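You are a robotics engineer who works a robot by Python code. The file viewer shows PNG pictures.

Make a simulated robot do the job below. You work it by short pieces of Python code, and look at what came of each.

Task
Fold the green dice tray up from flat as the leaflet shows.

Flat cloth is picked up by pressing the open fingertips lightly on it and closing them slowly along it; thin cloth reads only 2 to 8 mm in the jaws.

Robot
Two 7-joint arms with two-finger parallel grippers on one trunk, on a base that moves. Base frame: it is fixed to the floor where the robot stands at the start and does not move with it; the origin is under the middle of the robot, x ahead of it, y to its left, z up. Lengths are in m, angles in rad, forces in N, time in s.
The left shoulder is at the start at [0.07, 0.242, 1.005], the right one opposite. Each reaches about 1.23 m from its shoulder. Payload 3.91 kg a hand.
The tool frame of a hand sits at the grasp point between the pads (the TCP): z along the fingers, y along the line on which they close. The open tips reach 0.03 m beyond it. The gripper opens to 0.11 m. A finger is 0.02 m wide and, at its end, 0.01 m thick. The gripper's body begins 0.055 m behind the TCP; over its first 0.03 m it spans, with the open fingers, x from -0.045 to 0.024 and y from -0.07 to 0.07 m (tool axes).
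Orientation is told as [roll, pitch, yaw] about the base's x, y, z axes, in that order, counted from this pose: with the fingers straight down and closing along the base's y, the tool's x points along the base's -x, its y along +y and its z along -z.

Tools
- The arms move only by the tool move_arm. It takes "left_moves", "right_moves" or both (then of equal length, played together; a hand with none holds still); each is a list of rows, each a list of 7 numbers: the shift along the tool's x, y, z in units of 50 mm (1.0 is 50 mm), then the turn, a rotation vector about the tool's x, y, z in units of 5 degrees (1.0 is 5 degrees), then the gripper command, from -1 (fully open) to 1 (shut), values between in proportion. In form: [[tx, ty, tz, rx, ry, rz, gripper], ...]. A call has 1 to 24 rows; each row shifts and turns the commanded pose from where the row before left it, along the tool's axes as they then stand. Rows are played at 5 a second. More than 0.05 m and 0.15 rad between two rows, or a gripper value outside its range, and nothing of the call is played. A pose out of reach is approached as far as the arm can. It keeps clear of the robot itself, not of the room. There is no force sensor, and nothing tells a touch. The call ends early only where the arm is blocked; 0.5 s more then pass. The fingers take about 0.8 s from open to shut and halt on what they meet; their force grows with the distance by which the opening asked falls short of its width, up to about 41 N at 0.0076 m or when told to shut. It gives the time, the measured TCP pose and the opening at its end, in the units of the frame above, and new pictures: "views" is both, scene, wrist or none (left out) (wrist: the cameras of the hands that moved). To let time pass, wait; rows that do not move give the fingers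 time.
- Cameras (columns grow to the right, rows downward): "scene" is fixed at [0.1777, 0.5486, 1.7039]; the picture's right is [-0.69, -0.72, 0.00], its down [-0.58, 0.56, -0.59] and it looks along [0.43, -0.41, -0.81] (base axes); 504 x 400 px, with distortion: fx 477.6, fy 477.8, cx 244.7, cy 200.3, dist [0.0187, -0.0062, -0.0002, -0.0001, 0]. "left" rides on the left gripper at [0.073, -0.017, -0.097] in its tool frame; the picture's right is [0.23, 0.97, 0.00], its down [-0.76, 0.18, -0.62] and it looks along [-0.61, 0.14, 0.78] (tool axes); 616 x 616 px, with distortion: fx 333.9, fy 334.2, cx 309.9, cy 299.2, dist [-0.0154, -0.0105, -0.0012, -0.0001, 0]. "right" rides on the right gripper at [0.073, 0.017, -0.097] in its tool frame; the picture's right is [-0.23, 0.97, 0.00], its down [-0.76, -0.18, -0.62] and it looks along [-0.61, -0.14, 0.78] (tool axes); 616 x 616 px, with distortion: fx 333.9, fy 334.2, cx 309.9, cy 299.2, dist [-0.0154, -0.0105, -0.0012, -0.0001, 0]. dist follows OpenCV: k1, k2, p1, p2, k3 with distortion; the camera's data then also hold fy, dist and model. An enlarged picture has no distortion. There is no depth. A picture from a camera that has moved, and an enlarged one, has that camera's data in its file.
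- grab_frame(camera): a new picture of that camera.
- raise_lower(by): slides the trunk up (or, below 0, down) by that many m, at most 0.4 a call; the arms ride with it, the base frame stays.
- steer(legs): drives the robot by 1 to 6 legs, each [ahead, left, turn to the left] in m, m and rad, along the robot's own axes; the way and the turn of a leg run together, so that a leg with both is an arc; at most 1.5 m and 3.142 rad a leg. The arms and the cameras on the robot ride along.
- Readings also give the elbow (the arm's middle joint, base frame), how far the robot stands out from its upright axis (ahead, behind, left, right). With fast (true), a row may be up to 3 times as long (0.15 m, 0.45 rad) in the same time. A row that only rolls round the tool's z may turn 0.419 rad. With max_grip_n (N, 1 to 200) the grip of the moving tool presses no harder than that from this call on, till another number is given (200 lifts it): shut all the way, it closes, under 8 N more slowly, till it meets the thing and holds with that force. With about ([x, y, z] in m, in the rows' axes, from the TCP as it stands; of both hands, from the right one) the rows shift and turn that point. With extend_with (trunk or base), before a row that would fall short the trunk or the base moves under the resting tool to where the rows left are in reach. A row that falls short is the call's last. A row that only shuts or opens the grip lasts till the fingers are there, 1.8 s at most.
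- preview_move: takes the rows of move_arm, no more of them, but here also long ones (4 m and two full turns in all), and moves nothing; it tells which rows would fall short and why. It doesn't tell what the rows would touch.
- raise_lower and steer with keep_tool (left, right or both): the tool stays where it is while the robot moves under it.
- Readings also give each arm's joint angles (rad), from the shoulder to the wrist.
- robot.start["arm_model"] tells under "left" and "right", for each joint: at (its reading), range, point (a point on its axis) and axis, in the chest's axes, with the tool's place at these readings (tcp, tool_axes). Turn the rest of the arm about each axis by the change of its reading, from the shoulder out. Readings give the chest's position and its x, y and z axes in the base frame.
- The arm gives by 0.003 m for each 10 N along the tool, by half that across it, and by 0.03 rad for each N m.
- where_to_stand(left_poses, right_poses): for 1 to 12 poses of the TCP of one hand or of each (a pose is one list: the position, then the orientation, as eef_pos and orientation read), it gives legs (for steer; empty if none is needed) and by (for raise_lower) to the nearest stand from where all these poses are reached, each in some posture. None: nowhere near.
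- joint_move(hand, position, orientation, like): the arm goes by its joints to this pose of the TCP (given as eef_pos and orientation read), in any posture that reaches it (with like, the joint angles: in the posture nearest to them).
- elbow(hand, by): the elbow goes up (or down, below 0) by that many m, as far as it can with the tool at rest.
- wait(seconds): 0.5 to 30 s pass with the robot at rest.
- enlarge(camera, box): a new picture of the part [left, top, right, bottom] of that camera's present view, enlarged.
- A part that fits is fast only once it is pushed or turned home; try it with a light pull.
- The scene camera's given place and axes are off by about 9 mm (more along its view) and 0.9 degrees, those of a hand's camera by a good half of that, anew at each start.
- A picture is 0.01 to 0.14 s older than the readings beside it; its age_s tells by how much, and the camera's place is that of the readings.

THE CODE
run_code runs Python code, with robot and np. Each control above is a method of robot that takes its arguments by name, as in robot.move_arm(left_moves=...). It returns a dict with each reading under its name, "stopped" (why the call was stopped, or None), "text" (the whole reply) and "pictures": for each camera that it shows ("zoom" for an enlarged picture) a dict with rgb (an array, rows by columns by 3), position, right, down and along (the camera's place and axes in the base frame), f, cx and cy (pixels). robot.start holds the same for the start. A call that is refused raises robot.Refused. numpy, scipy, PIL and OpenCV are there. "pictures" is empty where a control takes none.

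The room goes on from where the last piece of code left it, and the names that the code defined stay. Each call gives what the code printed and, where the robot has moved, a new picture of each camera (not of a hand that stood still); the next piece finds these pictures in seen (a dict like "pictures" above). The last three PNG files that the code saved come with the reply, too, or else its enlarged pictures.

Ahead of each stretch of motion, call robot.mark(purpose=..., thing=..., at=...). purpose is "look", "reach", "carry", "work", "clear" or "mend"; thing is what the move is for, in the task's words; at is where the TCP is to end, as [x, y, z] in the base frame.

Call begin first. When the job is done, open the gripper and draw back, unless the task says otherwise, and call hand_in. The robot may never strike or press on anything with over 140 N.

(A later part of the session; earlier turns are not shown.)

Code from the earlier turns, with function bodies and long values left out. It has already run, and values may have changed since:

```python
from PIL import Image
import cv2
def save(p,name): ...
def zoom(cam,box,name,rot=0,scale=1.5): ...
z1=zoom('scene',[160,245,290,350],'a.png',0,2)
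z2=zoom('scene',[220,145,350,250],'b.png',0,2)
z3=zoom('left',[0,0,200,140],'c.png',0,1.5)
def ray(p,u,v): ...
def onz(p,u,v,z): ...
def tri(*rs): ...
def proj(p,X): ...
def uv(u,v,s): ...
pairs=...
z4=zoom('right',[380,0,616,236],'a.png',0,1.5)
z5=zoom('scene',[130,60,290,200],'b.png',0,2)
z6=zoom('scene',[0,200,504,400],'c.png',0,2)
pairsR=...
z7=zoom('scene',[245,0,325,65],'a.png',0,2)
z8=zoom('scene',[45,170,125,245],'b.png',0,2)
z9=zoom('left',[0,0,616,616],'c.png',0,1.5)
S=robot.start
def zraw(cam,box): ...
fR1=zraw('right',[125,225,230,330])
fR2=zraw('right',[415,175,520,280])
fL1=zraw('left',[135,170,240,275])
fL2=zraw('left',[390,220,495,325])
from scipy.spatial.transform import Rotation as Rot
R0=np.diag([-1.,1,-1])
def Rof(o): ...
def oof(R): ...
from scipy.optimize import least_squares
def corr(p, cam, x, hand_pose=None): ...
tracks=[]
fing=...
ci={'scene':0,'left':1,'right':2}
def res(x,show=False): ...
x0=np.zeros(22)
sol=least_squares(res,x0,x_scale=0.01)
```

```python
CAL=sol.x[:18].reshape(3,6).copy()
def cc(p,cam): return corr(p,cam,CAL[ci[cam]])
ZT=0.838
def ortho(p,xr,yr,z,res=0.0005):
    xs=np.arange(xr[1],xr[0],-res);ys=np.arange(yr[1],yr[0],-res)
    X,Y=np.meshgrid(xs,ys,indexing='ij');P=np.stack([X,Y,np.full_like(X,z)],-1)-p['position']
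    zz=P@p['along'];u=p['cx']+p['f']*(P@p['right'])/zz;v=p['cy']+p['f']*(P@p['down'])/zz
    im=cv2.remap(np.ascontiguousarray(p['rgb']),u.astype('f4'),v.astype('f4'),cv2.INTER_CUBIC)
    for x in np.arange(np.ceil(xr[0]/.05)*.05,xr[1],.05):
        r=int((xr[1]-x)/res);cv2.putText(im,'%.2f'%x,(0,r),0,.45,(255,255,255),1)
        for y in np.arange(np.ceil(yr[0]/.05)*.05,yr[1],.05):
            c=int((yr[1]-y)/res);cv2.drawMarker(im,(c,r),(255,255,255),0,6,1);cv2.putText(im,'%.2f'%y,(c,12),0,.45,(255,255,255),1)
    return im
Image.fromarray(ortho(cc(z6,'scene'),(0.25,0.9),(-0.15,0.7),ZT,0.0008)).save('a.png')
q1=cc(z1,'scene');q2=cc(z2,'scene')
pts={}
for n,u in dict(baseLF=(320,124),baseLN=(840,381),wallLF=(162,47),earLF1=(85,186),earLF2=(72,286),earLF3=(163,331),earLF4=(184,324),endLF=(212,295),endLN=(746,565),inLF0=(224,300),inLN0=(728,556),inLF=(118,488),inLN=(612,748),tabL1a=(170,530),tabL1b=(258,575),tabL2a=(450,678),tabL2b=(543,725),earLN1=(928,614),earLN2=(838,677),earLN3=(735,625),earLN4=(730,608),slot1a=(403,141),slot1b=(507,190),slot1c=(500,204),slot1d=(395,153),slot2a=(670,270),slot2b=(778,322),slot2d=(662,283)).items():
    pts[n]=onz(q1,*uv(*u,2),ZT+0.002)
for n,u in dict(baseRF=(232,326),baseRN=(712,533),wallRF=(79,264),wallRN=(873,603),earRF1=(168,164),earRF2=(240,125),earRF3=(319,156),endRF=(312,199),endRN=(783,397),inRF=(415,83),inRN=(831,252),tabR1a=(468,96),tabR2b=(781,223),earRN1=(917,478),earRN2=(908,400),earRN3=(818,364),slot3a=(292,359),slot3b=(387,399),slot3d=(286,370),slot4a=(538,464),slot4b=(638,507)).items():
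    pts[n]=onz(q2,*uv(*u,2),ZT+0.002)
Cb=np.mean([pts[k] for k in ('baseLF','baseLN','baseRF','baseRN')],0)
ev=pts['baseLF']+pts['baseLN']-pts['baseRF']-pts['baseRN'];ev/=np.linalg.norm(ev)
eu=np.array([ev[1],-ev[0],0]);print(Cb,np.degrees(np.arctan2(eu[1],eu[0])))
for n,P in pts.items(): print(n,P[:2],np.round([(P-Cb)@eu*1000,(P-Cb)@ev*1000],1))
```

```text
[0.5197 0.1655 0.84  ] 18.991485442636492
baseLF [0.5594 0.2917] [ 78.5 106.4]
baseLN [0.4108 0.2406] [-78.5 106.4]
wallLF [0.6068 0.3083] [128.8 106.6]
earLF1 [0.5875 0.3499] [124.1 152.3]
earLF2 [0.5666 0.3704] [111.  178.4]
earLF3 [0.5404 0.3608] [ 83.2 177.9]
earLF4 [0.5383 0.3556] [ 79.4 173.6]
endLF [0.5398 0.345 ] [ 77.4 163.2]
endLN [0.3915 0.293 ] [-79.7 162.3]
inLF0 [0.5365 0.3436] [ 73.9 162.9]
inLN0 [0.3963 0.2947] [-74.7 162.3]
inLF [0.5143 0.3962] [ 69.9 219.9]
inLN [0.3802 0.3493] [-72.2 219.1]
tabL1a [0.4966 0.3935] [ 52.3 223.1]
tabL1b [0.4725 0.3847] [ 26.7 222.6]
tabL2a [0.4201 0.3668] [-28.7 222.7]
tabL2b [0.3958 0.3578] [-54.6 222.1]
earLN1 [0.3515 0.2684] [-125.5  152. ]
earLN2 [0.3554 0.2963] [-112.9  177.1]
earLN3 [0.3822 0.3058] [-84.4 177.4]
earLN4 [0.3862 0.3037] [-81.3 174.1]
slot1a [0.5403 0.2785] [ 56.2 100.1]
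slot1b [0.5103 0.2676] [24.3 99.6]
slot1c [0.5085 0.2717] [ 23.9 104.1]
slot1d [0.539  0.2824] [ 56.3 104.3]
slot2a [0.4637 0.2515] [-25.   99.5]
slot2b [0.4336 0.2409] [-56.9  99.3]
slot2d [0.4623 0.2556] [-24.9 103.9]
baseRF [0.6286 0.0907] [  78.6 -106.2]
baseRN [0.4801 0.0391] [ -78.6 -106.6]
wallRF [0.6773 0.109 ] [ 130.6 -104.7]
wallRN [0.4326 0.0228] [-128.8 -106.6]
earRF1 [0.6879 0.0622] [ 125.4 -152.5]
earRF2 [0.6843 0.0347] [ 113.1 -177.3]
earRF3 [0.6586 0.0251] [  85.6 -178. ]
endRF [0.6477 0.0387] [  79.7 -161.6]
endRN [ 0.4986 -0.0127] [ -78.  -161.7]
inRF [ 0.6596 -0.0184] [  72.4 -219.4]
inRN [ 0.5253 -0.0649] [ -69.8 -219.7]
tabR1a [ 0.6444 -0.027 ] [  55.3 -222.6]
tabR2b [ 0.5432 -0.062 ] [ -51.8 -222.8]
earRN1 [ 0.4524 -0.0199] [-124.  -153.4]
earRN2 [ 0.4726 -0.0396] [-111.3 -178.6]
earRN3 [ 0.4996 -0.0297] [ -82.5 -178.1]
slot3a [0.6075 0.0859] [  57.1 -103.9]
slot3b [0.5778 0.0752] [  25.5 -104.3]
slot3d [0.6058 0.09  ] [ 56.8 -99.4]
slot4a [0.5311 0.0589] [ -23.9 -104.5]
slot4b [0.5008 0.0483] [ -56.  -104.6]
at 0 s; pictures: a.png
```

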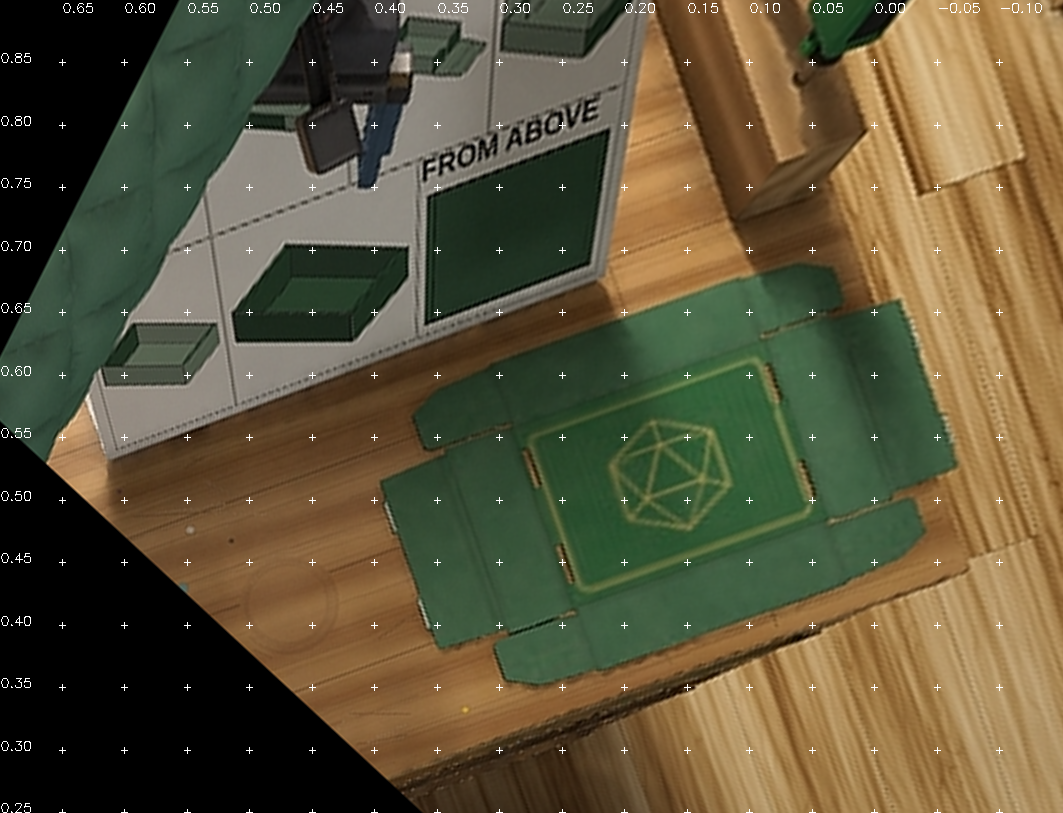

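```python
import time
TY=np.radians(19.0);TC=np.array([Cb[0],Cb[1],ZT])
def TR(): return Rot.from_euler('z',TY).as_matrix()
def W(u,v,z): return TC+TR()@np.array([u,v,z])/1000
def Tt(P): return TR().T@(np.array(P)-TC)*1000
def ori(yaw=0,lu=0,lv=0):
    # yaw relative to the tray; lean of the hand's body toward +u (lu) and +v (lv), degrees
    return TR()@Rot.from_rotvec(np.radians([-lv,lu,0])).as_matrix()@Rot.from_euler('z',np.radians(yaw)).as_matrix()@R0
def gcmd(w): return float(np.clip(1-2*w/110.,-1,1))
cmd={h:[np.array(S[h+'_eef_pos']),Rof(S[h+'_orientation']),110.] for h in ('left','right')}
last=S
def pose(tip,R,w,f=0,x=0):
    # TCP pose so that the pad-tip edge of finger f (+1/-1 along tool y; 0: middle) is at tip (tray mm)
    return [W(*tip)-R@np.array([x,f*w/2,30])/1000,R,w]
def interp(a,b,t):
    rv=Rot.from_matrix(a[1].T@b[1]).as_rotvec()
    return [a[0]+(b[0]-a[0])*t,a[1]@Rot.from_rotvec(rv*t).as_matrix(),a[2]+(b[2]-a[2])*t]
def seg(a,b,step=0.04,rstep=0.13,n=None):
    if n is None:
        n=int(max(1,np.ceil(np.linalg.norm(b[0]-a[0])/step-1e-6),np.ceil(Rot.from_matrix(a[1].T@b[1]).magnitude()/rstep-1e-6)))
    return [interp(a,b,(i+1)/n) for i in range(n)]
def bez(ps,n,ease=True):
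    out=[]
    for i in range(n):
        t=(i+1)/n
        if ease: t=0.5*t+0.5*(t*t*(3-2*t))
        q=list(ps)
        while len(q)>1: q=[interp(q[k],q[k+1],t) for k in range(len(q)-1)]
        out.append(q[0])
    return out
def rows_of(a,ps):
    rows=[]
    for b in ps:
        d=a[1].T@(b[0]-a[0]);rv=Rot.from_matrix(a[1].T@b[1]).as_rotvec()
        rows.append([*map(float,d/0.05),*map(float,np.degrees(rv)/5),gcmd(b[2])]);a=b
    return rows
def meas(h,r=None):
    r=r or last
    return [np.array(r[h+'_eef_pos']),Rof(r[h+'_orientation']),r[h+'_gripper_width']*1000]
def tipof(p,f=0,x=0): return Tt(p[0]+p[1]@np.array([x,f*p[2]/2,30])/1000)
def status():
    for h in ('left','right'):
        m=meas(h);c=cmd[h]
        print(h,'tip',np.round(tipof(m),1),'err(mm,tray)',np.round(TR().T@(m[0]-c[0])*1000,1),'rot err',np.round(np.degrees(TR().T@Rot.from_matrix(m[1]@c[1].T).as_rotvec()),2),'w %.1f'%m[2],'q',np.round(last[h+'_joint angles'],2))
def play(L=None,R=None,quiet=False,**kw):
    global last
    n=max(len(L or []),len(R or []))
    P={}
    for h,ps in (('left',L),('right',R)):
        if ps: P[h]=list(ps)+[ps[-1]]*(n-len(ps))
    for h in P:
        for r_ in rows_of(cmd[h],P[h]):
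            assert np.linalg.norm(r_[:3])<=1.0 and np.radians(5*np.linalg.norm(r_[3:6]))<=0.15,(h,r_)
    for i in range(0,n,24):
        a={h+'_moves':rows_of(cmd[h],P[h][i:i+24]) for h in P}
        last=robot.move_arm(**a,**kw)
        for h in P: cmd[h]=list(P[h][i:i+24][-1])
        if last['stopped']:
            print('STOPPED',last['stopped'],last['text']);break
    if not quiet: status()
    return last
def preview(L=None,R=None):
    a={}
    n=max(len(L or []),len(R or []))
    for h,ps in (('left',L),('right',R)):
        if ps: a[h+'_moves']=rows_of(cmd[h],list(ps)+[ps[-1]]*(n-len(ps)))
    r=robot.preview_move(**a);print(r['text']);return r
Lp=pose((136,45,30),ori(-90,lu=5),110,f=1)
print(Lp[1],tipof(Lp,1),tipof(Lp,-1))
r=preview(L=seg(cmd['left'],Lp));print(r.keys())
for yaw in (0,45,70,90,-90):
    Rp=pose((0,-40,20),ori(yaw,lv=-30),0)
    print(yaw);r=preview(R=seg(cmd['right'],Rp))
```

```text
[[-0.3256  0.9419 -0.0824]
 [ 0.9455  0.3243 -0.0284]
 [ 0.     -0.0872 -0.9962]] [136.  45.  30.] [26.4186 45.     39.5871]
every row is in reach
dict_keys(['stopped', 'text', 'every row is in reach', 'pictures'])
0
every row is in reach
45
every row is in reach
70
right hand would fall short: row 13 (row 13: joint 7 at its end (1 is at the shoulder); short by 0.01 m and 0.052 rad; another posture of the arm reaches the last pose; with extend_with the robot looks for a place from which the rows are in reach)
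90
right hand would fall short: row 13, 14, 15, 16 (row 13: joint 7 at its end (1 is at the shoulder); short by 0.016 m and 0.087 rad; another posture of the arm reaches the last pose; with extend_with the robot looks for a place from which the rows are in reach)
-90
every row is in reach
at 0 s; pictures: scene
```

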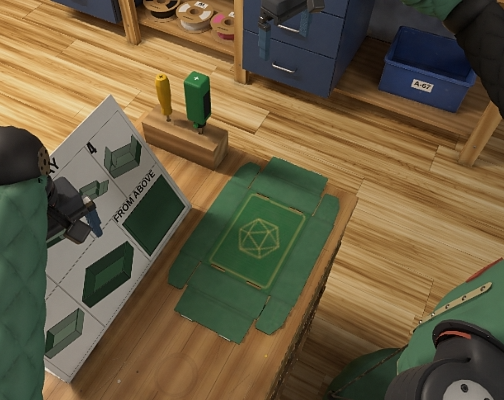

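```python
Lp=pose((138,45,22),ori(-90,lu=3),80,f=1)
Rp=pose((5,-52,22),ori(0,lv=-22),0)
Lc=interp(cmd['left'],Lp,0.7);Lc[0]=W(70,90,170)
Rc=interp(cmd['right'],Rp,0.7);Rc[0]=W(10,-130,170)
Ls=bez([cmd['left'],Lc,Lp],15);Rs=bez([cmd['right'],Rc,Rp],15)
r=preview(L=Ls,R=Rs)
if r['every row is in reach']:
    robot.mark(purpose='reach',thing='far long wall of the dice tray (right hand to the base, to hold it)',at=list(map(float,Lp[0])))
    play(L=Ls,R=Rs)
```

```text
every row is in reach
at 0 s; pictures: scene
```

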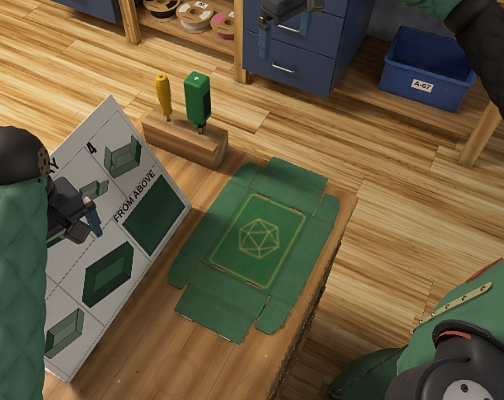

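```python
print({k:v for k,v in r.items() if k!='pictures'})
robot.mark(purpose='reach',thing='far long wall of the dice tray (right hand to the base, to hold it)',at=list(map(float,Lp[0])))
play(L=Ls,R=Rs);print(last['text'])
```

```text
{'stopped': None, 'text': 'every row is in reach', 'every row is in reach': ''}
left tip [96.4 44.2 23.8] err(mm,tray) [-1.6 -0.8 -0.3] rot err [ 0.06  0.09 -0.1 ] w 79.8 q [ 1.52  1.02 -1.34  2.21  1.71 -1.74 -0.04]
right tip [  2.6 -52.2  25.2] err(mm,tray) [-2.4 -0.1  3.2] rot err [-0.17  0.11 -0.09] w 0.1 q [ 1.51  0.47 -1.38  2.14 -1.44  1.37 -1.8 ]
time_s: 4.6
left_eef_pos: [0.598, 0.2392, 0.8918]
left_orientation: [-0.054, 0.001, -1.241]
left_gripper_width: 0.0798
left_joint angles: [1.52, 1.019, -1.337, 2.211, 1.71, -1.742, -0.037]
left_elbow: [0.3842, 0.6835, 1.0003]
right_eef_pos: [0.5428, 0.1065, 0.891]
right_orientation: [0.381, 0.002, 0.33]
right_gripper_width: 0.0001
right_joint angles: [1.513, 0.471, -1.375, 2.142, -1.443, 1.368, -1.805]
right_elbow: [0.5673, -0.4538, 0.9899]
left joints allow a turn about the tool's z of: [2.967, -2.967]
right joints allow a turn about the tool's z of: [4.887, -1.047]
trunk travel left (down, up): [-0.45, 0.49]
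robot x, y, heading: [0.0032, 0.0012, -0.001]
stands out: [0.664, 0.27, 0.77, 0.534]
chest position: [0.0081, 0.0022, 1.0077]
chest axes: [[1.0, 0.0, -0.009], [0.0, 1.0, -0.002], [0.009, 0.002, 1.0]]
at 5 s; pictures: scene, right, left
```

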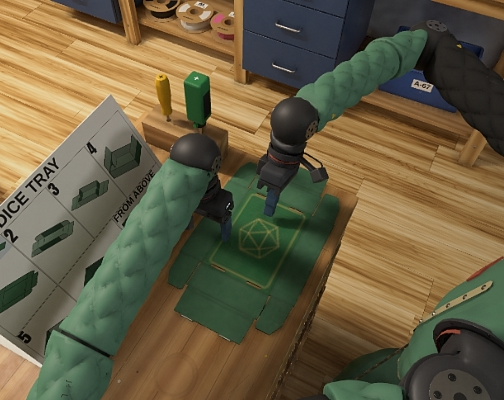

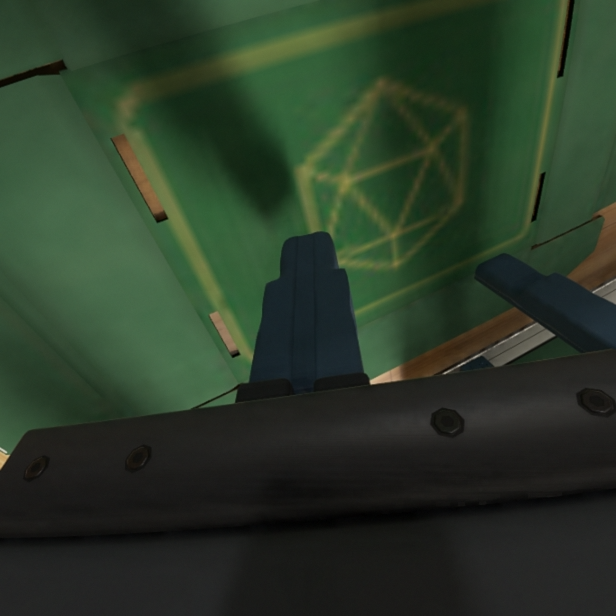

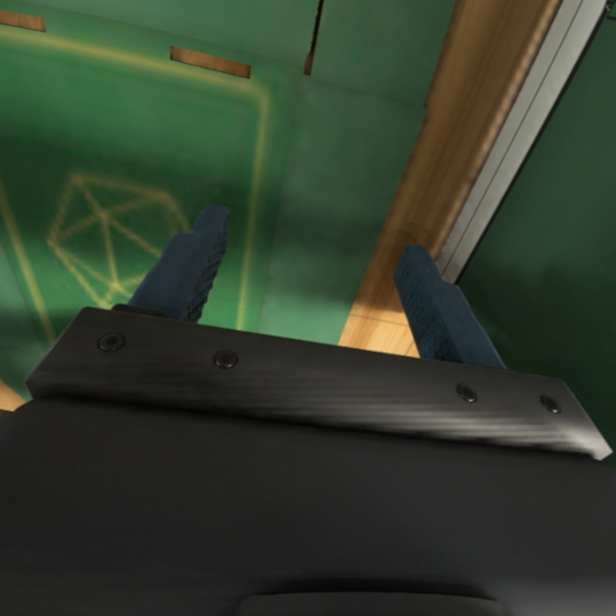

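```python
zoom('scene',[0,90,190,370],'c.png',-38,1.6)
# wireframe model; angles in degrees
G=dict(a=77.,b=109.,be=106.4,H=52.,t=2.0,he=53.5,hs=7.5,hi=49.5)
ang=dict(wF=0,wN=0,eFL=0,eFR=0,eNL=0,eNR=0,oL=0,oR=0,sL=0,sR=0,iL=0,iR=0)
def model(ang=None,G=G):
    ang=ang or globals()['ang'];r=np.radians;a,b,be,H,t=G['a'],G['b'],G['be'],G['H'],G['t'];P={}
    P['base']=np.array([[a,b,t],[a,-b,t],[-a,-b,t],[-a,b,t]])
    for sv in (1,-1):
        for su in (1,-1): P['slot%d%d'%(su,sv)]=np.array([[su*24.3,sv*99.5,t],[su*56.5,sv*99.5,t],[su*56.5,sv*104.3,t],[su*24.3,sv*104.3,t]])
    for n,su in (('F',1),('N',-1)):
        th=r(ang['w'+n]);d=np.array([su*np.cos(th),0,np.sin(th)]);nn=np.array([-su*np.sin(th),0,np.cos(th)]);o=np.array([su*a,0,t]);V=np.array([0,1.,0])
        P['w'+n]=np.array([o+V*be,o+V*be+d*H,o-V*be+d*H,o-V*be])
        for m,sv in (('L',1),('R',-1)):
            ph=r(ang['e'+n+m]);e=sv*V*np.cos(ph)+nn*np.sin(ph)
            P['e'+n+m]=np.array([o+sv*be*V+d*h+e*l for l,h in ((0,3.5),(67.5,3.5),(71.5,7),(71.5,35),(46,48),(0,50))])
    for m,sv in (('L',1),('R',-1)):
        U=np.array([1.,0,0]);o=np.array([0,sv*b,t]);th=r(ang['o'+m]);dd=lambda th:np.array([0,sv*np.cos(th),np.sin(th)])
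        o1=o+dd(th)*G['he'];P['o'+m]=np.array([o+U*78,o1+U*78.5,o1-U*78.5,o-U*78])
        th+=r(ang['s'+m]);o2=o1+dd(th)*G['hs'];P['s'+m]=np.array([o1+U*74.3,o2+U*74.3,o2-U*74.3,o1-U*74.3])
        th+=r(ang['i'+m]);d=dd(th);hi=G['hi']
        P['i'+m]=np.array([o2+U*x+d*l for x,l in ((74.3,0),(71,hi),(55,hi),(53,hi+3.3),(27.5,hi+3.3),(26,hi),(-26,hi),(-27.5,hi+3.3),(-53,hi+3.3),(-55,hi),(-71,hi),(-74.3,0))])
    return P
def overlay(p,s=1.5,ang=None,col=(255,60,255),only=None):
    im=cv2.resize(np.ascontiguousarray(p['rgb']),None,fx=s,fy=s,interpolation=cv2.INTER_CUBIC)
    for n,poly in model(ang).items():
        if only and n not in only: continue
        for i in range(len(poly)):
            A,B=W(*poly[i]),W(*poly[(i+1)%len(poly)])
            if min((A-p['position'])@p['along'],(B-p['position'])@p['along'])<0.02: continue
            a_,b_=[((proj(p,X)+.5)*s-.5)*16 for X in (A,B)]
            cv2.line(im,tuple(map(int,a_)),tuple(map(int,b_)),col,1,cv2.LINE_AA,4)
    return im
def full(cam):
    return zraw(cam,[0,0,616,616] if cam!='scene' else [110,110,390,370])
pl=full('left');pr=full('right')
Image.fromarray(overlay(cc(pl,'left'))).save('a.png');Image.fromarray(overlay(cc(pr,'right'))).save('b.png')
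```

```text
at 5 s; pictures: c.png, a.png, b.png
```

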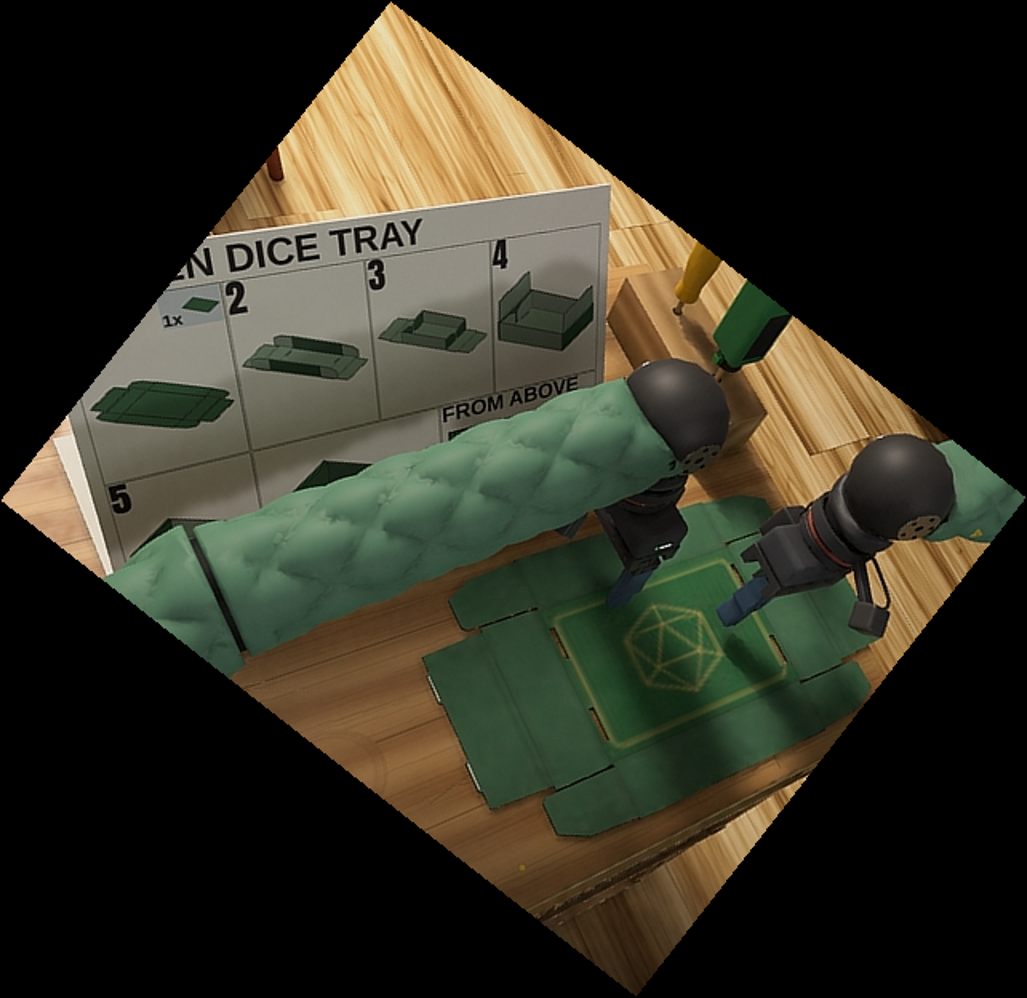

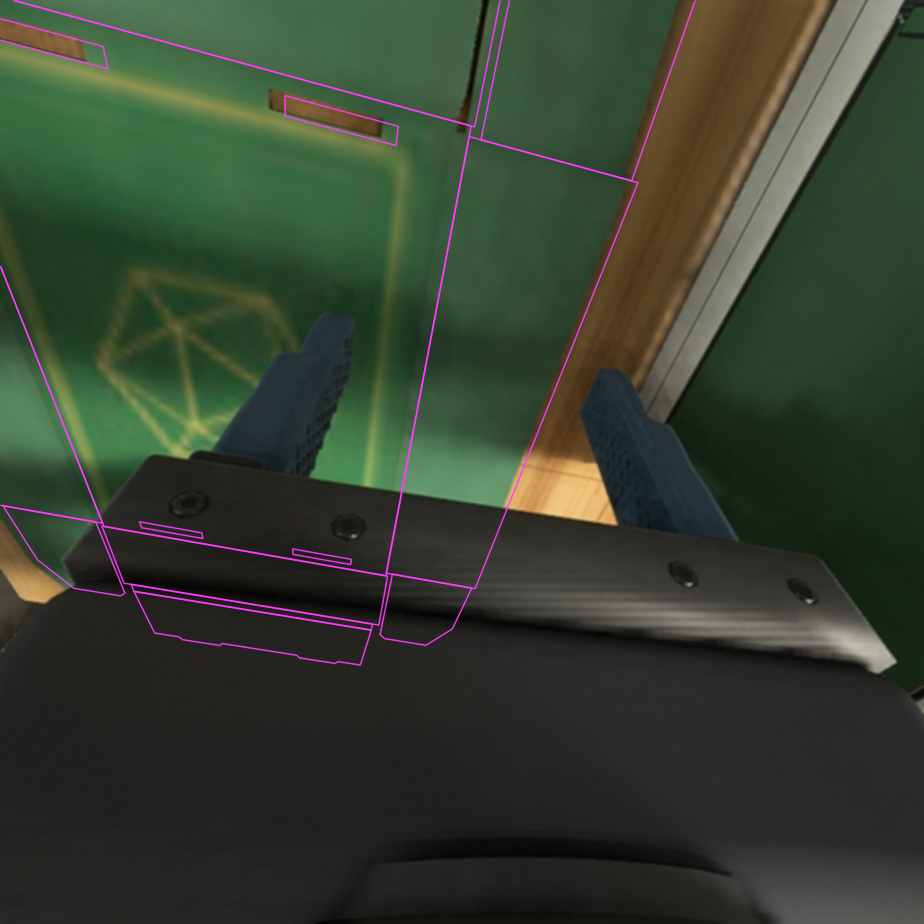

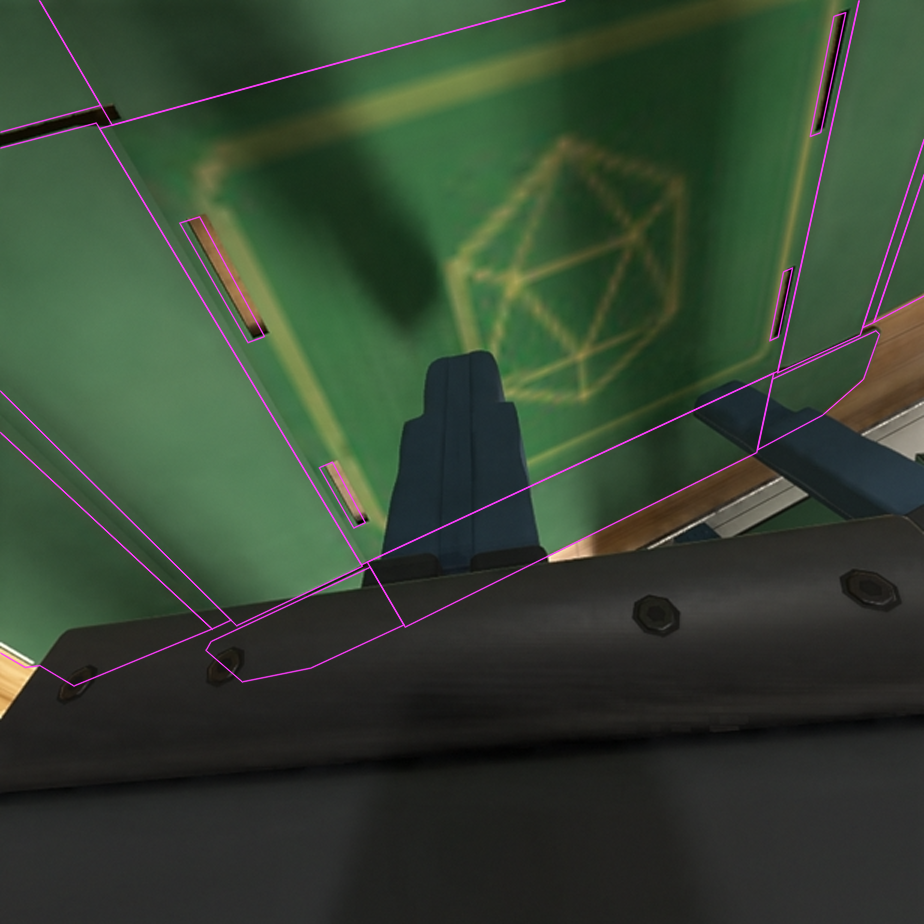

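```python
pl2=zraw('left',[150,0,450,150]); pl3=zraw('left',[0,0,150,150])
pr2=zraw('right',[30,30,200,240]); pr3=zraw('right',[180,290,290,420]); pr4=zraw('right',[500,0,616,260])
Image.fromarray(np.hstack([pl2['rgb'],pl3['rgb']])).save('a.png')
Image.fromarray(np.hstack([pr2['rgb'],pr3['rgb']])).save('b.png')
Image.fromarray(cv2.resize(pr4['rgb'],None,fx=2,fy=2,interpolation=cv2.INTER_CUBIC)).save('c.png')
```

```text
at 5 s; pictures: a.png, b.png, c.png
```

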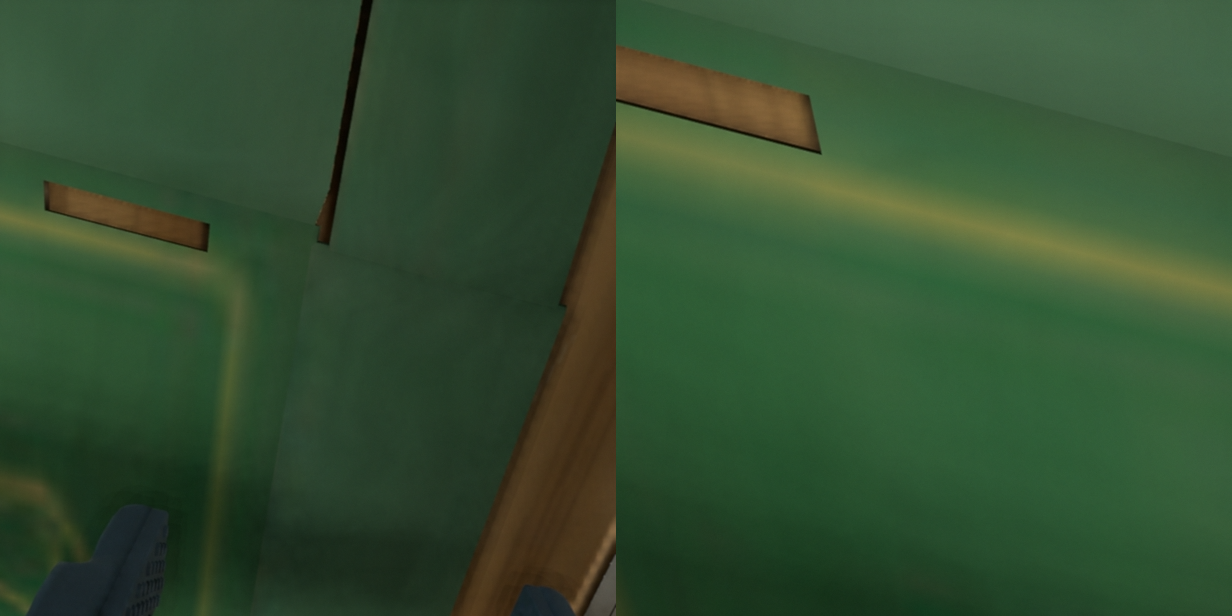

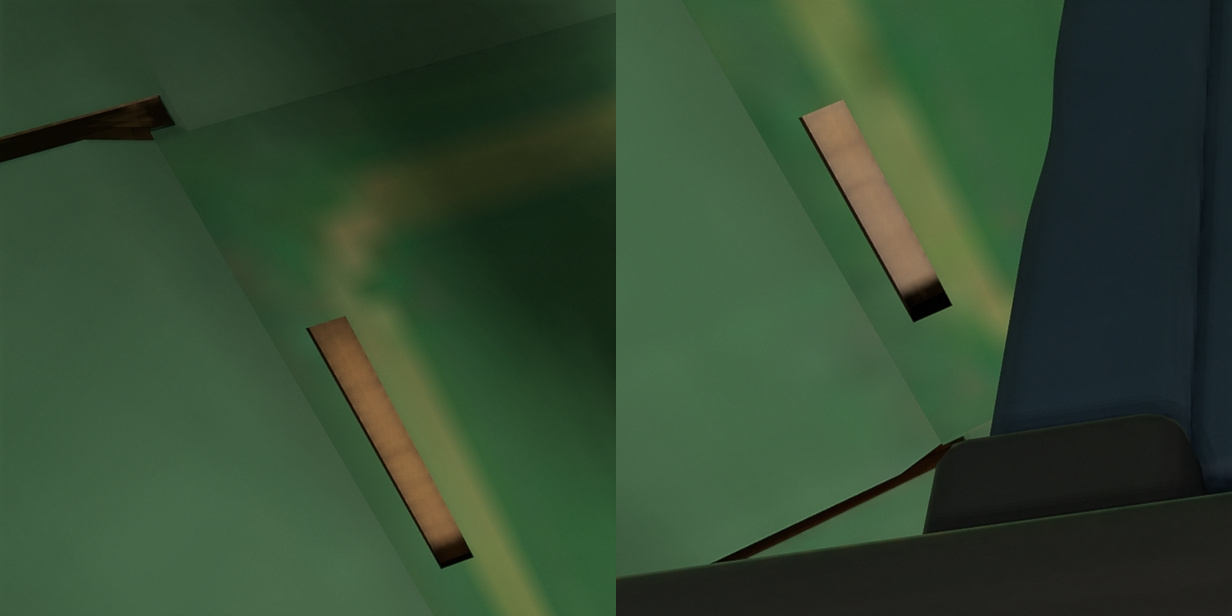

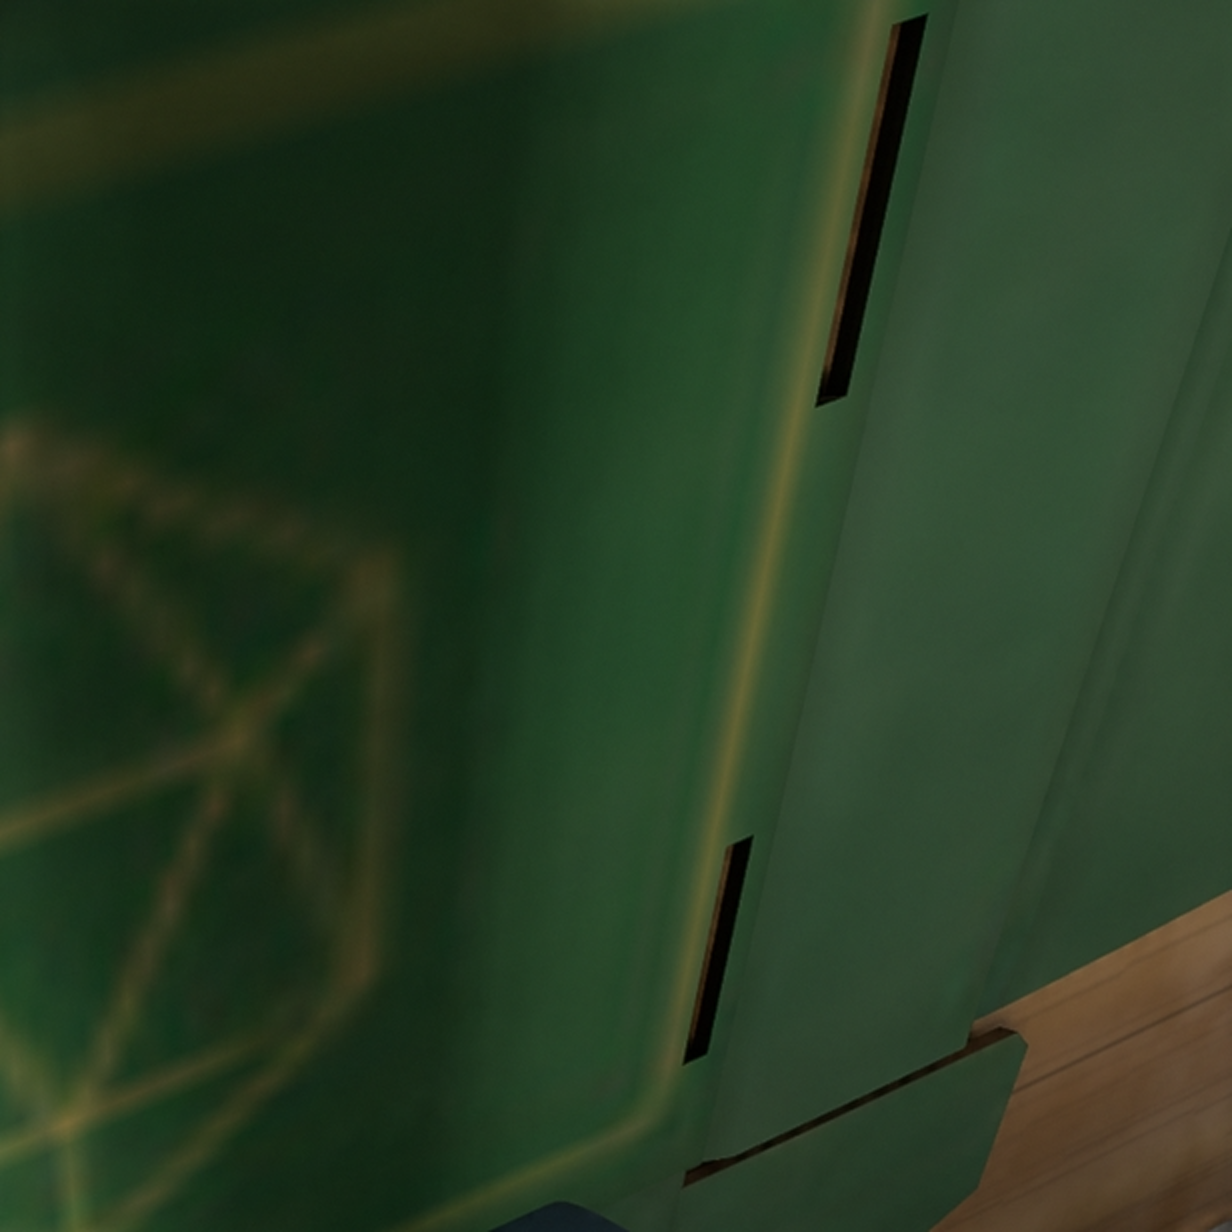

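```python
def O(cam,p,s,lst,grp): return [(cam,p,k,uv(*u,s),grp) for k,u in lst]
# key: (su,iu,sv,iv)
obs=O('scene',z1,2,[((1,1,1,0),(403,141)),((1,0,1,0),(507,190)),((1,0,1,1),(500,204)),((1,1,1,1),(395,153)),((-1,0,1,0),(670,270)),((-1,1,1,0),(778,322)),((-1,0,1,1),(662,283)),((1,2,1,2),(162,47))],None)
obs+=O('scene',z2,2,[((1,1,-1,1),(292,359)),((1,0,-1,1),(387,399)),((1,1,-1,0),(286,370)),((-1,0,-1,1),(538,464)),((-1,1,-1,1),(638,507)),((-1,2,-1,2),(873,603))],None)
obs+=O('left',pl2,1,[((1,0,1,1),(43,180)),((1,0,1,0),(46,211)),((1,1,1,1),(210,224)),((1,1,1,0),(208,252)),((1,2,1,2),(567,308))],0)
obs+=O('left',pl3,1,[((-1,0,1,1),(194,95)),((-1,0,1,0),(206,154))],0)
obs+=O('right',pr2,1,[((-1,1,-1,1),(306,328)),((-1,1,-1,0),(346,316)),((-1,0,-1,1),(441,569)),((-1,0,-1,0),(474,557))],1)
obs+=O('right',pr3,1,[((1,0,-1,1),(183,117)),((1,0,-1,0),(228,100)),((1,1,-1,1),(297,322)),((1,1,-1,0),(336,306))],1)
obs+=O('right',pr4,2,[((-1,1,1,0),(893,25)),((-1,1,1,1),(928,14)),((-1,0,1,0),(815,407)),((-1,0,1,1),(847,396)),((1,0,1,0),(728,847)),((1,0,1,1),(754,835)),((1,1,1,0),(683,1065)),((1,1,1,1),(707,1054))],1)
def res2(x,show=False):
    C=x[:18].reshape(3,6);r=list(res(x[:22]))
    tx,ty,tyaw=x[22:25];us=x[25:28];vs=x[28:31];N=x[31:43].reshape(2,6)
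    r+=list((N/[.0005,.0005,.0005,.002,.002,.002]).ravel())
    for cam,p,(su,iu,sv,iv),u,g in obs:
        X=np.array([tx,ty,x[21]+0.002])+Rot.from_euler('z',tyaw).as_matrix()@[su*us[iu],sv*vs[iv],0]
        e=proj(corr(p,cam,C[ci[cam]]+(N[g] if g is not None else 0)),X)-u
        r+=list(e/1.0)
        if show: print(cam,(su,iu,sv,iv),e.round(1))
    return np.array(r)
x0=np.r_[sol.x,Cb[0],Cb[1],TY,.0243,.0565,.129,.0995,.1043,.1064,np.zeros(12)]
s2=least_squares(res2,x0,x_scale=0.01);print(s2.cost);x=s2.x
print(x[:18].reshape(3,6),x[18:22],x[22:24],np.degrees(x[24]),x[25:31],x[31:].reshape(2,6));res2(x,True)
print(np.sqrt(np.diag(np.linalg.inv(s2.jac.T@s2.jac)))[18:31])
```

```text
38.93342019645336
[[ 0.0044  0.003  -0.0113 -0.0158  0.0049 -0.0218]
 [-0.0042  0.0038 -0.0086  0.0005 -0.0025  0.0099]
 [-0.0011 -0.0026  0.0082  0.0021  0.0098 -0.0058]] [0.03   0.0098 0.0009 0.8405] [0.5178 0.1663] 19.329114656216206 [0.0245 0.0563 0.1292 0.0993 0.104  0.1057] [[ 0.0009  0.      0.0006 -0.0009  0.0028  0.0007]
 [ 0.0001  0.0002 -0.0004 -0.0007  0.0004 -0.0006]]
scene (1, 1, 1, 0) [ 0.8 -0.3]
scene (1, 0, 1, 0) [0.4 0.3]
scene (1, 0, 1, 1) [-0.3  0.3]
scene (1, 1, 1, 1) [0.4 0.6]
scene (-1, 0, 1, 0) [ 0.1 -0.2]
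scene (-1, 1, 1, 0) [ 0. -0.]
scene (-1, 0, 1, 1) [-0.   0.4]
scene (1, 2, 1, 2) [-0.1 -0.3]
scene (1, 1, -1, 1) [ 0.2 -0.1]
scene (1, 0, -1, 1) [0.5 0.5]
scene (1, 1, -1, 0) [-0.3 -0. ]
scene (-1, 0, -1, 1) [-0.1  0.2]
scene (-1, 1, -1, 1) [-0.4  0.1]
scene (-1, 2, -1, 2) [0.  0.2]
left (1, 0, 1, 1) [1.2 0.3]
left (1, 0, 1, 0) [-0.7 -0.9]
left (1, 1, 1, 1) [0.3 0. ]
left (1, 1, 1, 0) [-0.2  0.2]
left (1, 2, 1, 2) [-0.1 -0.1]
left (-1, 0, 1, 1) [-0.6  0.2]
left (-1, 0, 1, 0) [0.7 0.1]
right (-1, 1, -1, 1) [0.3 0.2]
right (-1, 1, -1, 0) [-0.5 -0.3]
right (-1, 0, -1, 1) [ 0.2 -0.3]
right (-1, 0, -1, 0) [-0.2 -0.3]
right (1, 0, -1, 1) [0.1 1.2]
right (1, 0, -1, 0) [-1.1 -0.5]
right (1, 1, -1, 1) [0.8 0.6]
right (1, 1, -1, 0) [ 0.4 -0.9]
right (-1, 1, 1, 0) [-0.5  0.4]
right (-1, 1, 1, 1) [0.4 0. ]
right (-1, 0, 1, 0) [-0.   0.5]
right (-1, 0, 1, 1) [ 0.4 -0. ]
right (1, 0, 1, 0) [-0.7 -0.4]
right (1, 0, 1, 1) [ 0.4 -0.4]
right (1, 1, 1, 0) [-0.3  0.1]
right (1, 1, 1, 1) [ 0.6 -0.2]
[0.0017 0.0001 0.0003 0.0014 0.0005 0.0004 0.0014 0.0001 0.0001 0.0004
 0.0002 0.0002 0.0003]
at 5 s; pictures: none, as the robot has not moved
```

```python
CAL=x[:18].reshape(3,6).copy();ZT=0.840;TC=np.array([x[22],x[23],ZT]);TY=x[24];G['t']=2.5;G['be']=105.7
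def rebase(*hs):
    for h in hs:
        m=meas(h);cmd[h]=[m[0],m[1],cmd[h][2]]
rebase('left','right');status()
Lp=pose((136,45,0.5),ori(-90,lu=3),80,f=1)
Rp=pose((5,-52,3),ori(0,lv=-22),0)
robot.mark(purpose='reach',thing='far long wall of the dice tray (right hand holds the base)',at=list(map(float,Lp[0])))
play(L=bez([cmd['left'],Lp],5),R=bez([cmd['right'],Rp],5))
print(tipof(meas('left'),1))
zoom('left',[330,180,500,350],'a.png',0,1.3);zoom('right',[220,160,390,330],'b.png',0,1.3);
```

```text
left tip [98.2 42.3 21.8] err(mm,tray) [0. 0. 0.] rot err [0. 0. 0.] w 79.8 q [ 1.52  1.02 -1.34  2.21  1.71 -1.74 -0.04]
right tip [  3.8 -53.5  23.2] err(mm,tray) [0. 0. 0.] rot err [0. 0. 0.] w 0.1 q [ 1.51  0.47 -1.38  2.14 -1.44  1.37 -1.8 ]
left tip [95.6 45.9  3.9] err(mm,tray) [-0.4  0.9  1.3] rot err [-0.06  0.09  0.03] w 79.8 q [ 1.54  1.03 -1.38  2.22  1.7  -1.71 -0.04]
right tip [  5.3 -52.2   5.6] err(mm,tray) [ 0.2 -0.3  2.6] rot err [ 0.17 -0.17  0.09] w 0.1 q [ 1.51  0.47 -1.4   2.14 -1.45  1.34 -1.82]
[135.4701  45.8766   1.7902]
at 6 s; pictures: scene, right, left, a.png, b.png
```

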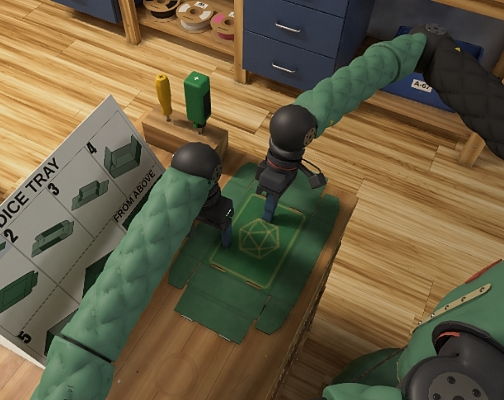

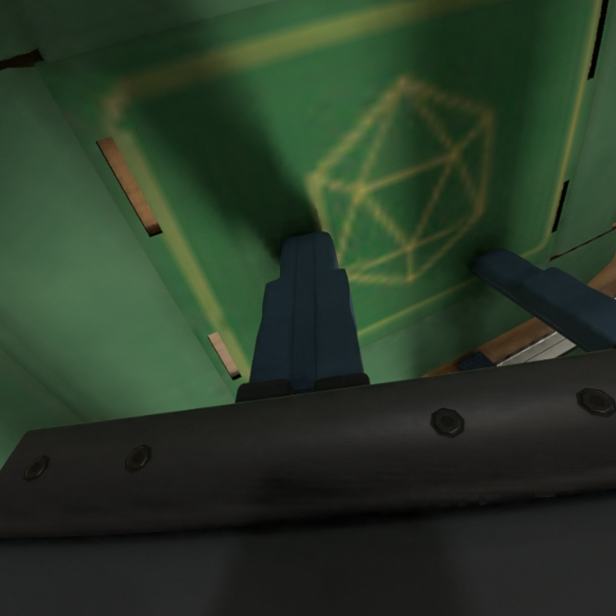

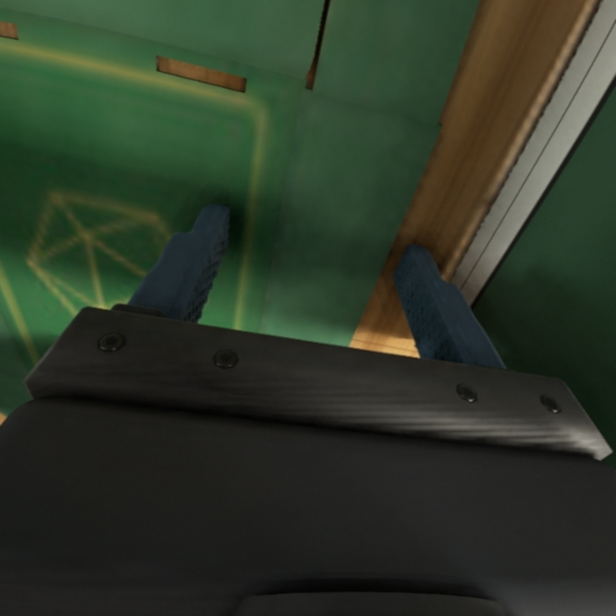

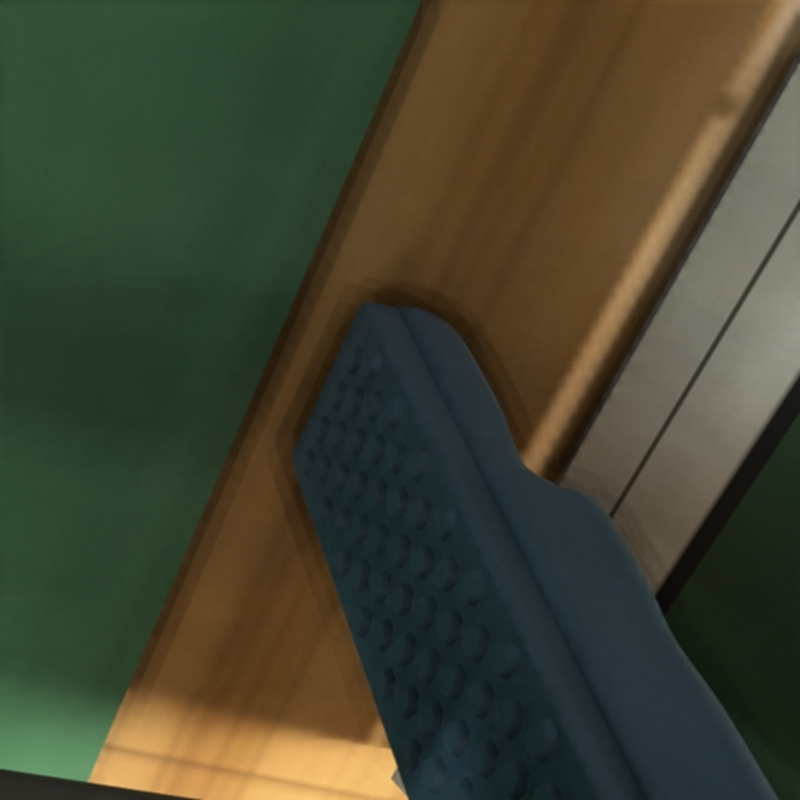

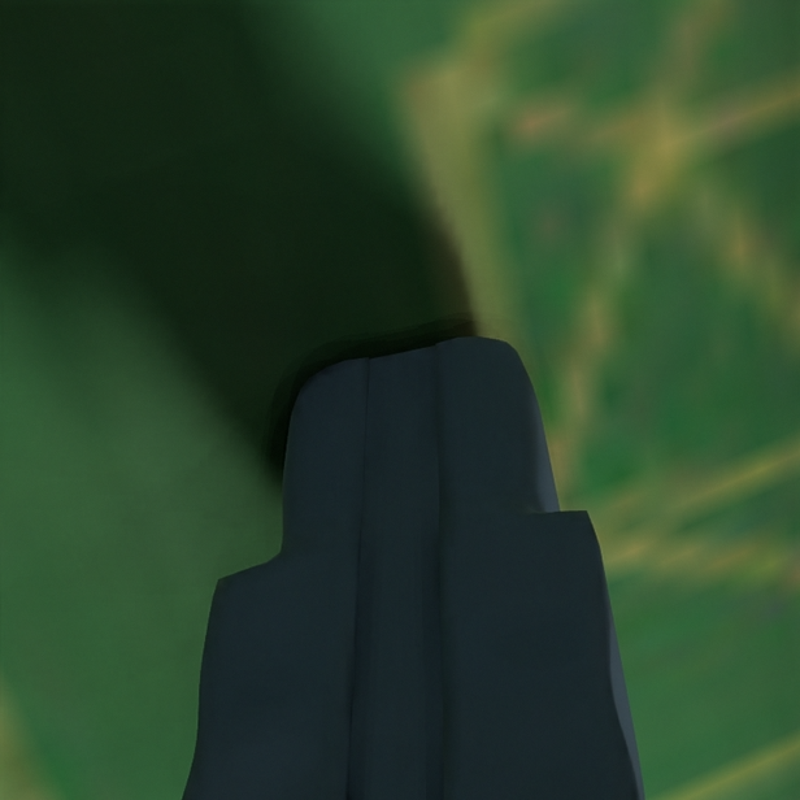

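```python
Lp=pose((130.5,45,-0.5),ori(-90,lu=3),80,f=1)
Rp=pose((5,-52,0),ori(0,lv=-22),0)
play(L=seg(cmd['left'],Lp,n=2),R=seg(cmd['right'],Rp,n=2))
print(tipof(meas('left'),1))
zoom('left',[330,180,500,350],'a.png',0,1.3);
```

```text
left tip [91.  46.4  3.3] err(mm,tray) [0.5 1.5 1.7] rot err [-0.06  0.09  0.03] w 79.8 q [ 1.54  1.03 -1.38  2.23  1.7  -1.71 -0.02]
right tip [  5.4 -52.2   5.1] err(mm,tray) [ 0.2 -0.3  5.1] rot err [ 0.17 -0.29  0.09] w 0.1 q [ 1.51  0.47 -1.4   2.14 -1.45  1.34 -1.82]
[130.7984  46.4555   1.1902]
at 7 s; pictures: scene, left, a.png
```

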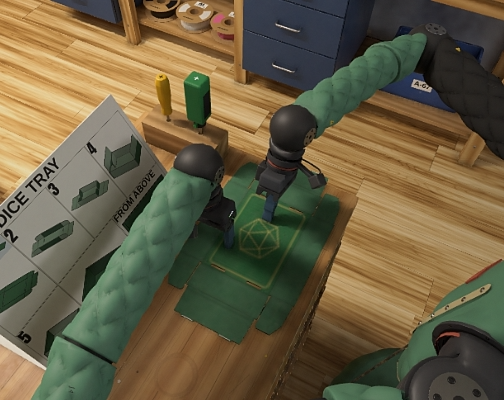

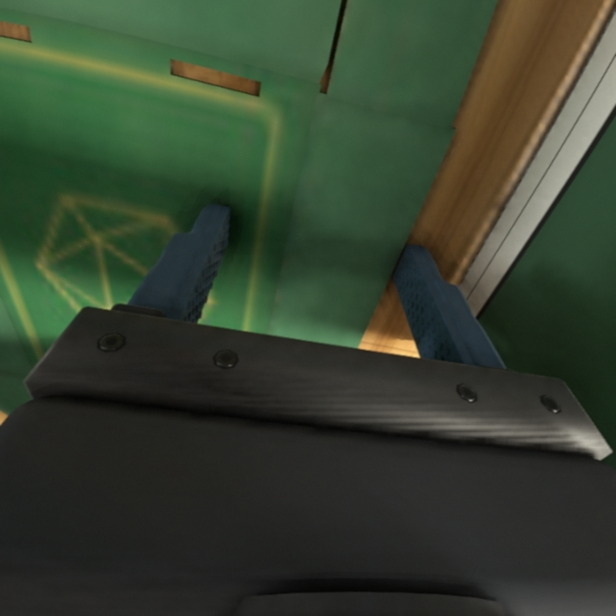

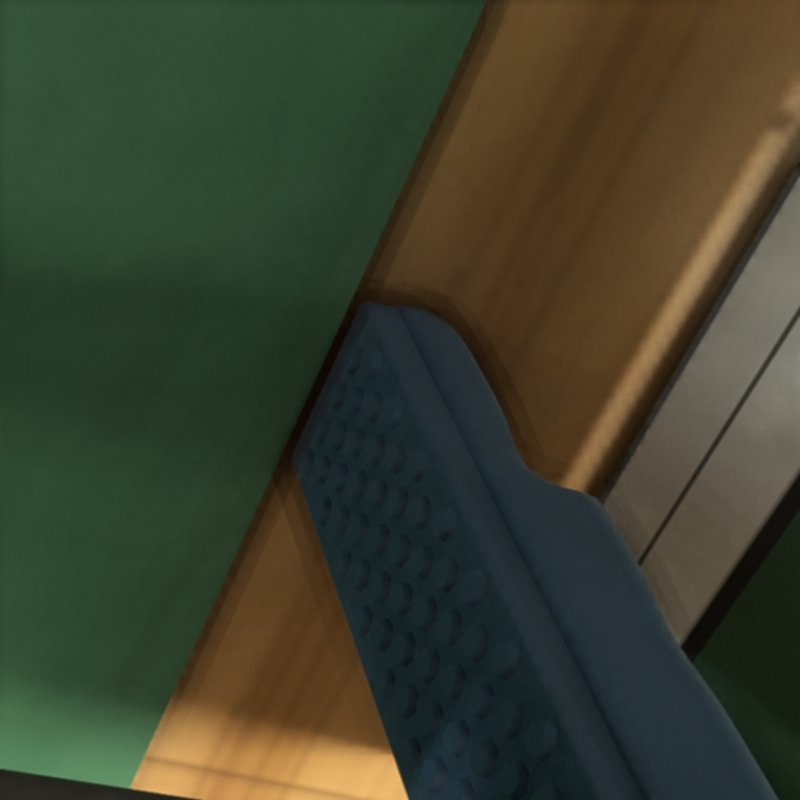

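```python
def arcL(su,th,r,dz=0,v=45,w=80,lean=3):
    t=np.radians(th)
    return pose((su*(77+r*np.cos(t)),v,1.2+r*np.sin(t)+dz),ori(-90,lu=su*lean),w,f=su)
ps=[arcL(1,0,51.5,-2.3),arcL(1,0,49.2,-2.0)]+[arcL(1,th,49.2,-1.2) for th in (3,9,18,28,38,47,53)]
robot.mark(purpose='work',thing='fold the far long wall up',at=list(map(float,ps[-1][0])))
play(L=ps)
print(tipof(meas('left'),1))
zoom('left',[230,130,500,400],'a.png',0,1.3);zoom('scene',[150,150,330,330],'b.png',0,2);zoom('right',[330,130,616,416],'c.png',0,1.3);
```

```text
left tip [67.9 45.4 42.5] err(mm,tray) [1.2 0.4 1.2] rot err [ 0.   -0.08  0.08] w 79.8 q [ 1.58  1.03 -1.34  2.26  1.78 -1.75  0.03]
right tip [  5.1 -52.5   5.1] err(mm,tray) [ 0.  -0.6  5.1] rot err [ 0.17 -0.17  0.09] w 0.1 q [ 1.51  0.47 -1.4   2.14 -1.45  1.34 -1.82]
[107.7267  45.4328  40.505 ]
at 9 s; pictures: scene, left, a.png, b.png, c.png
```

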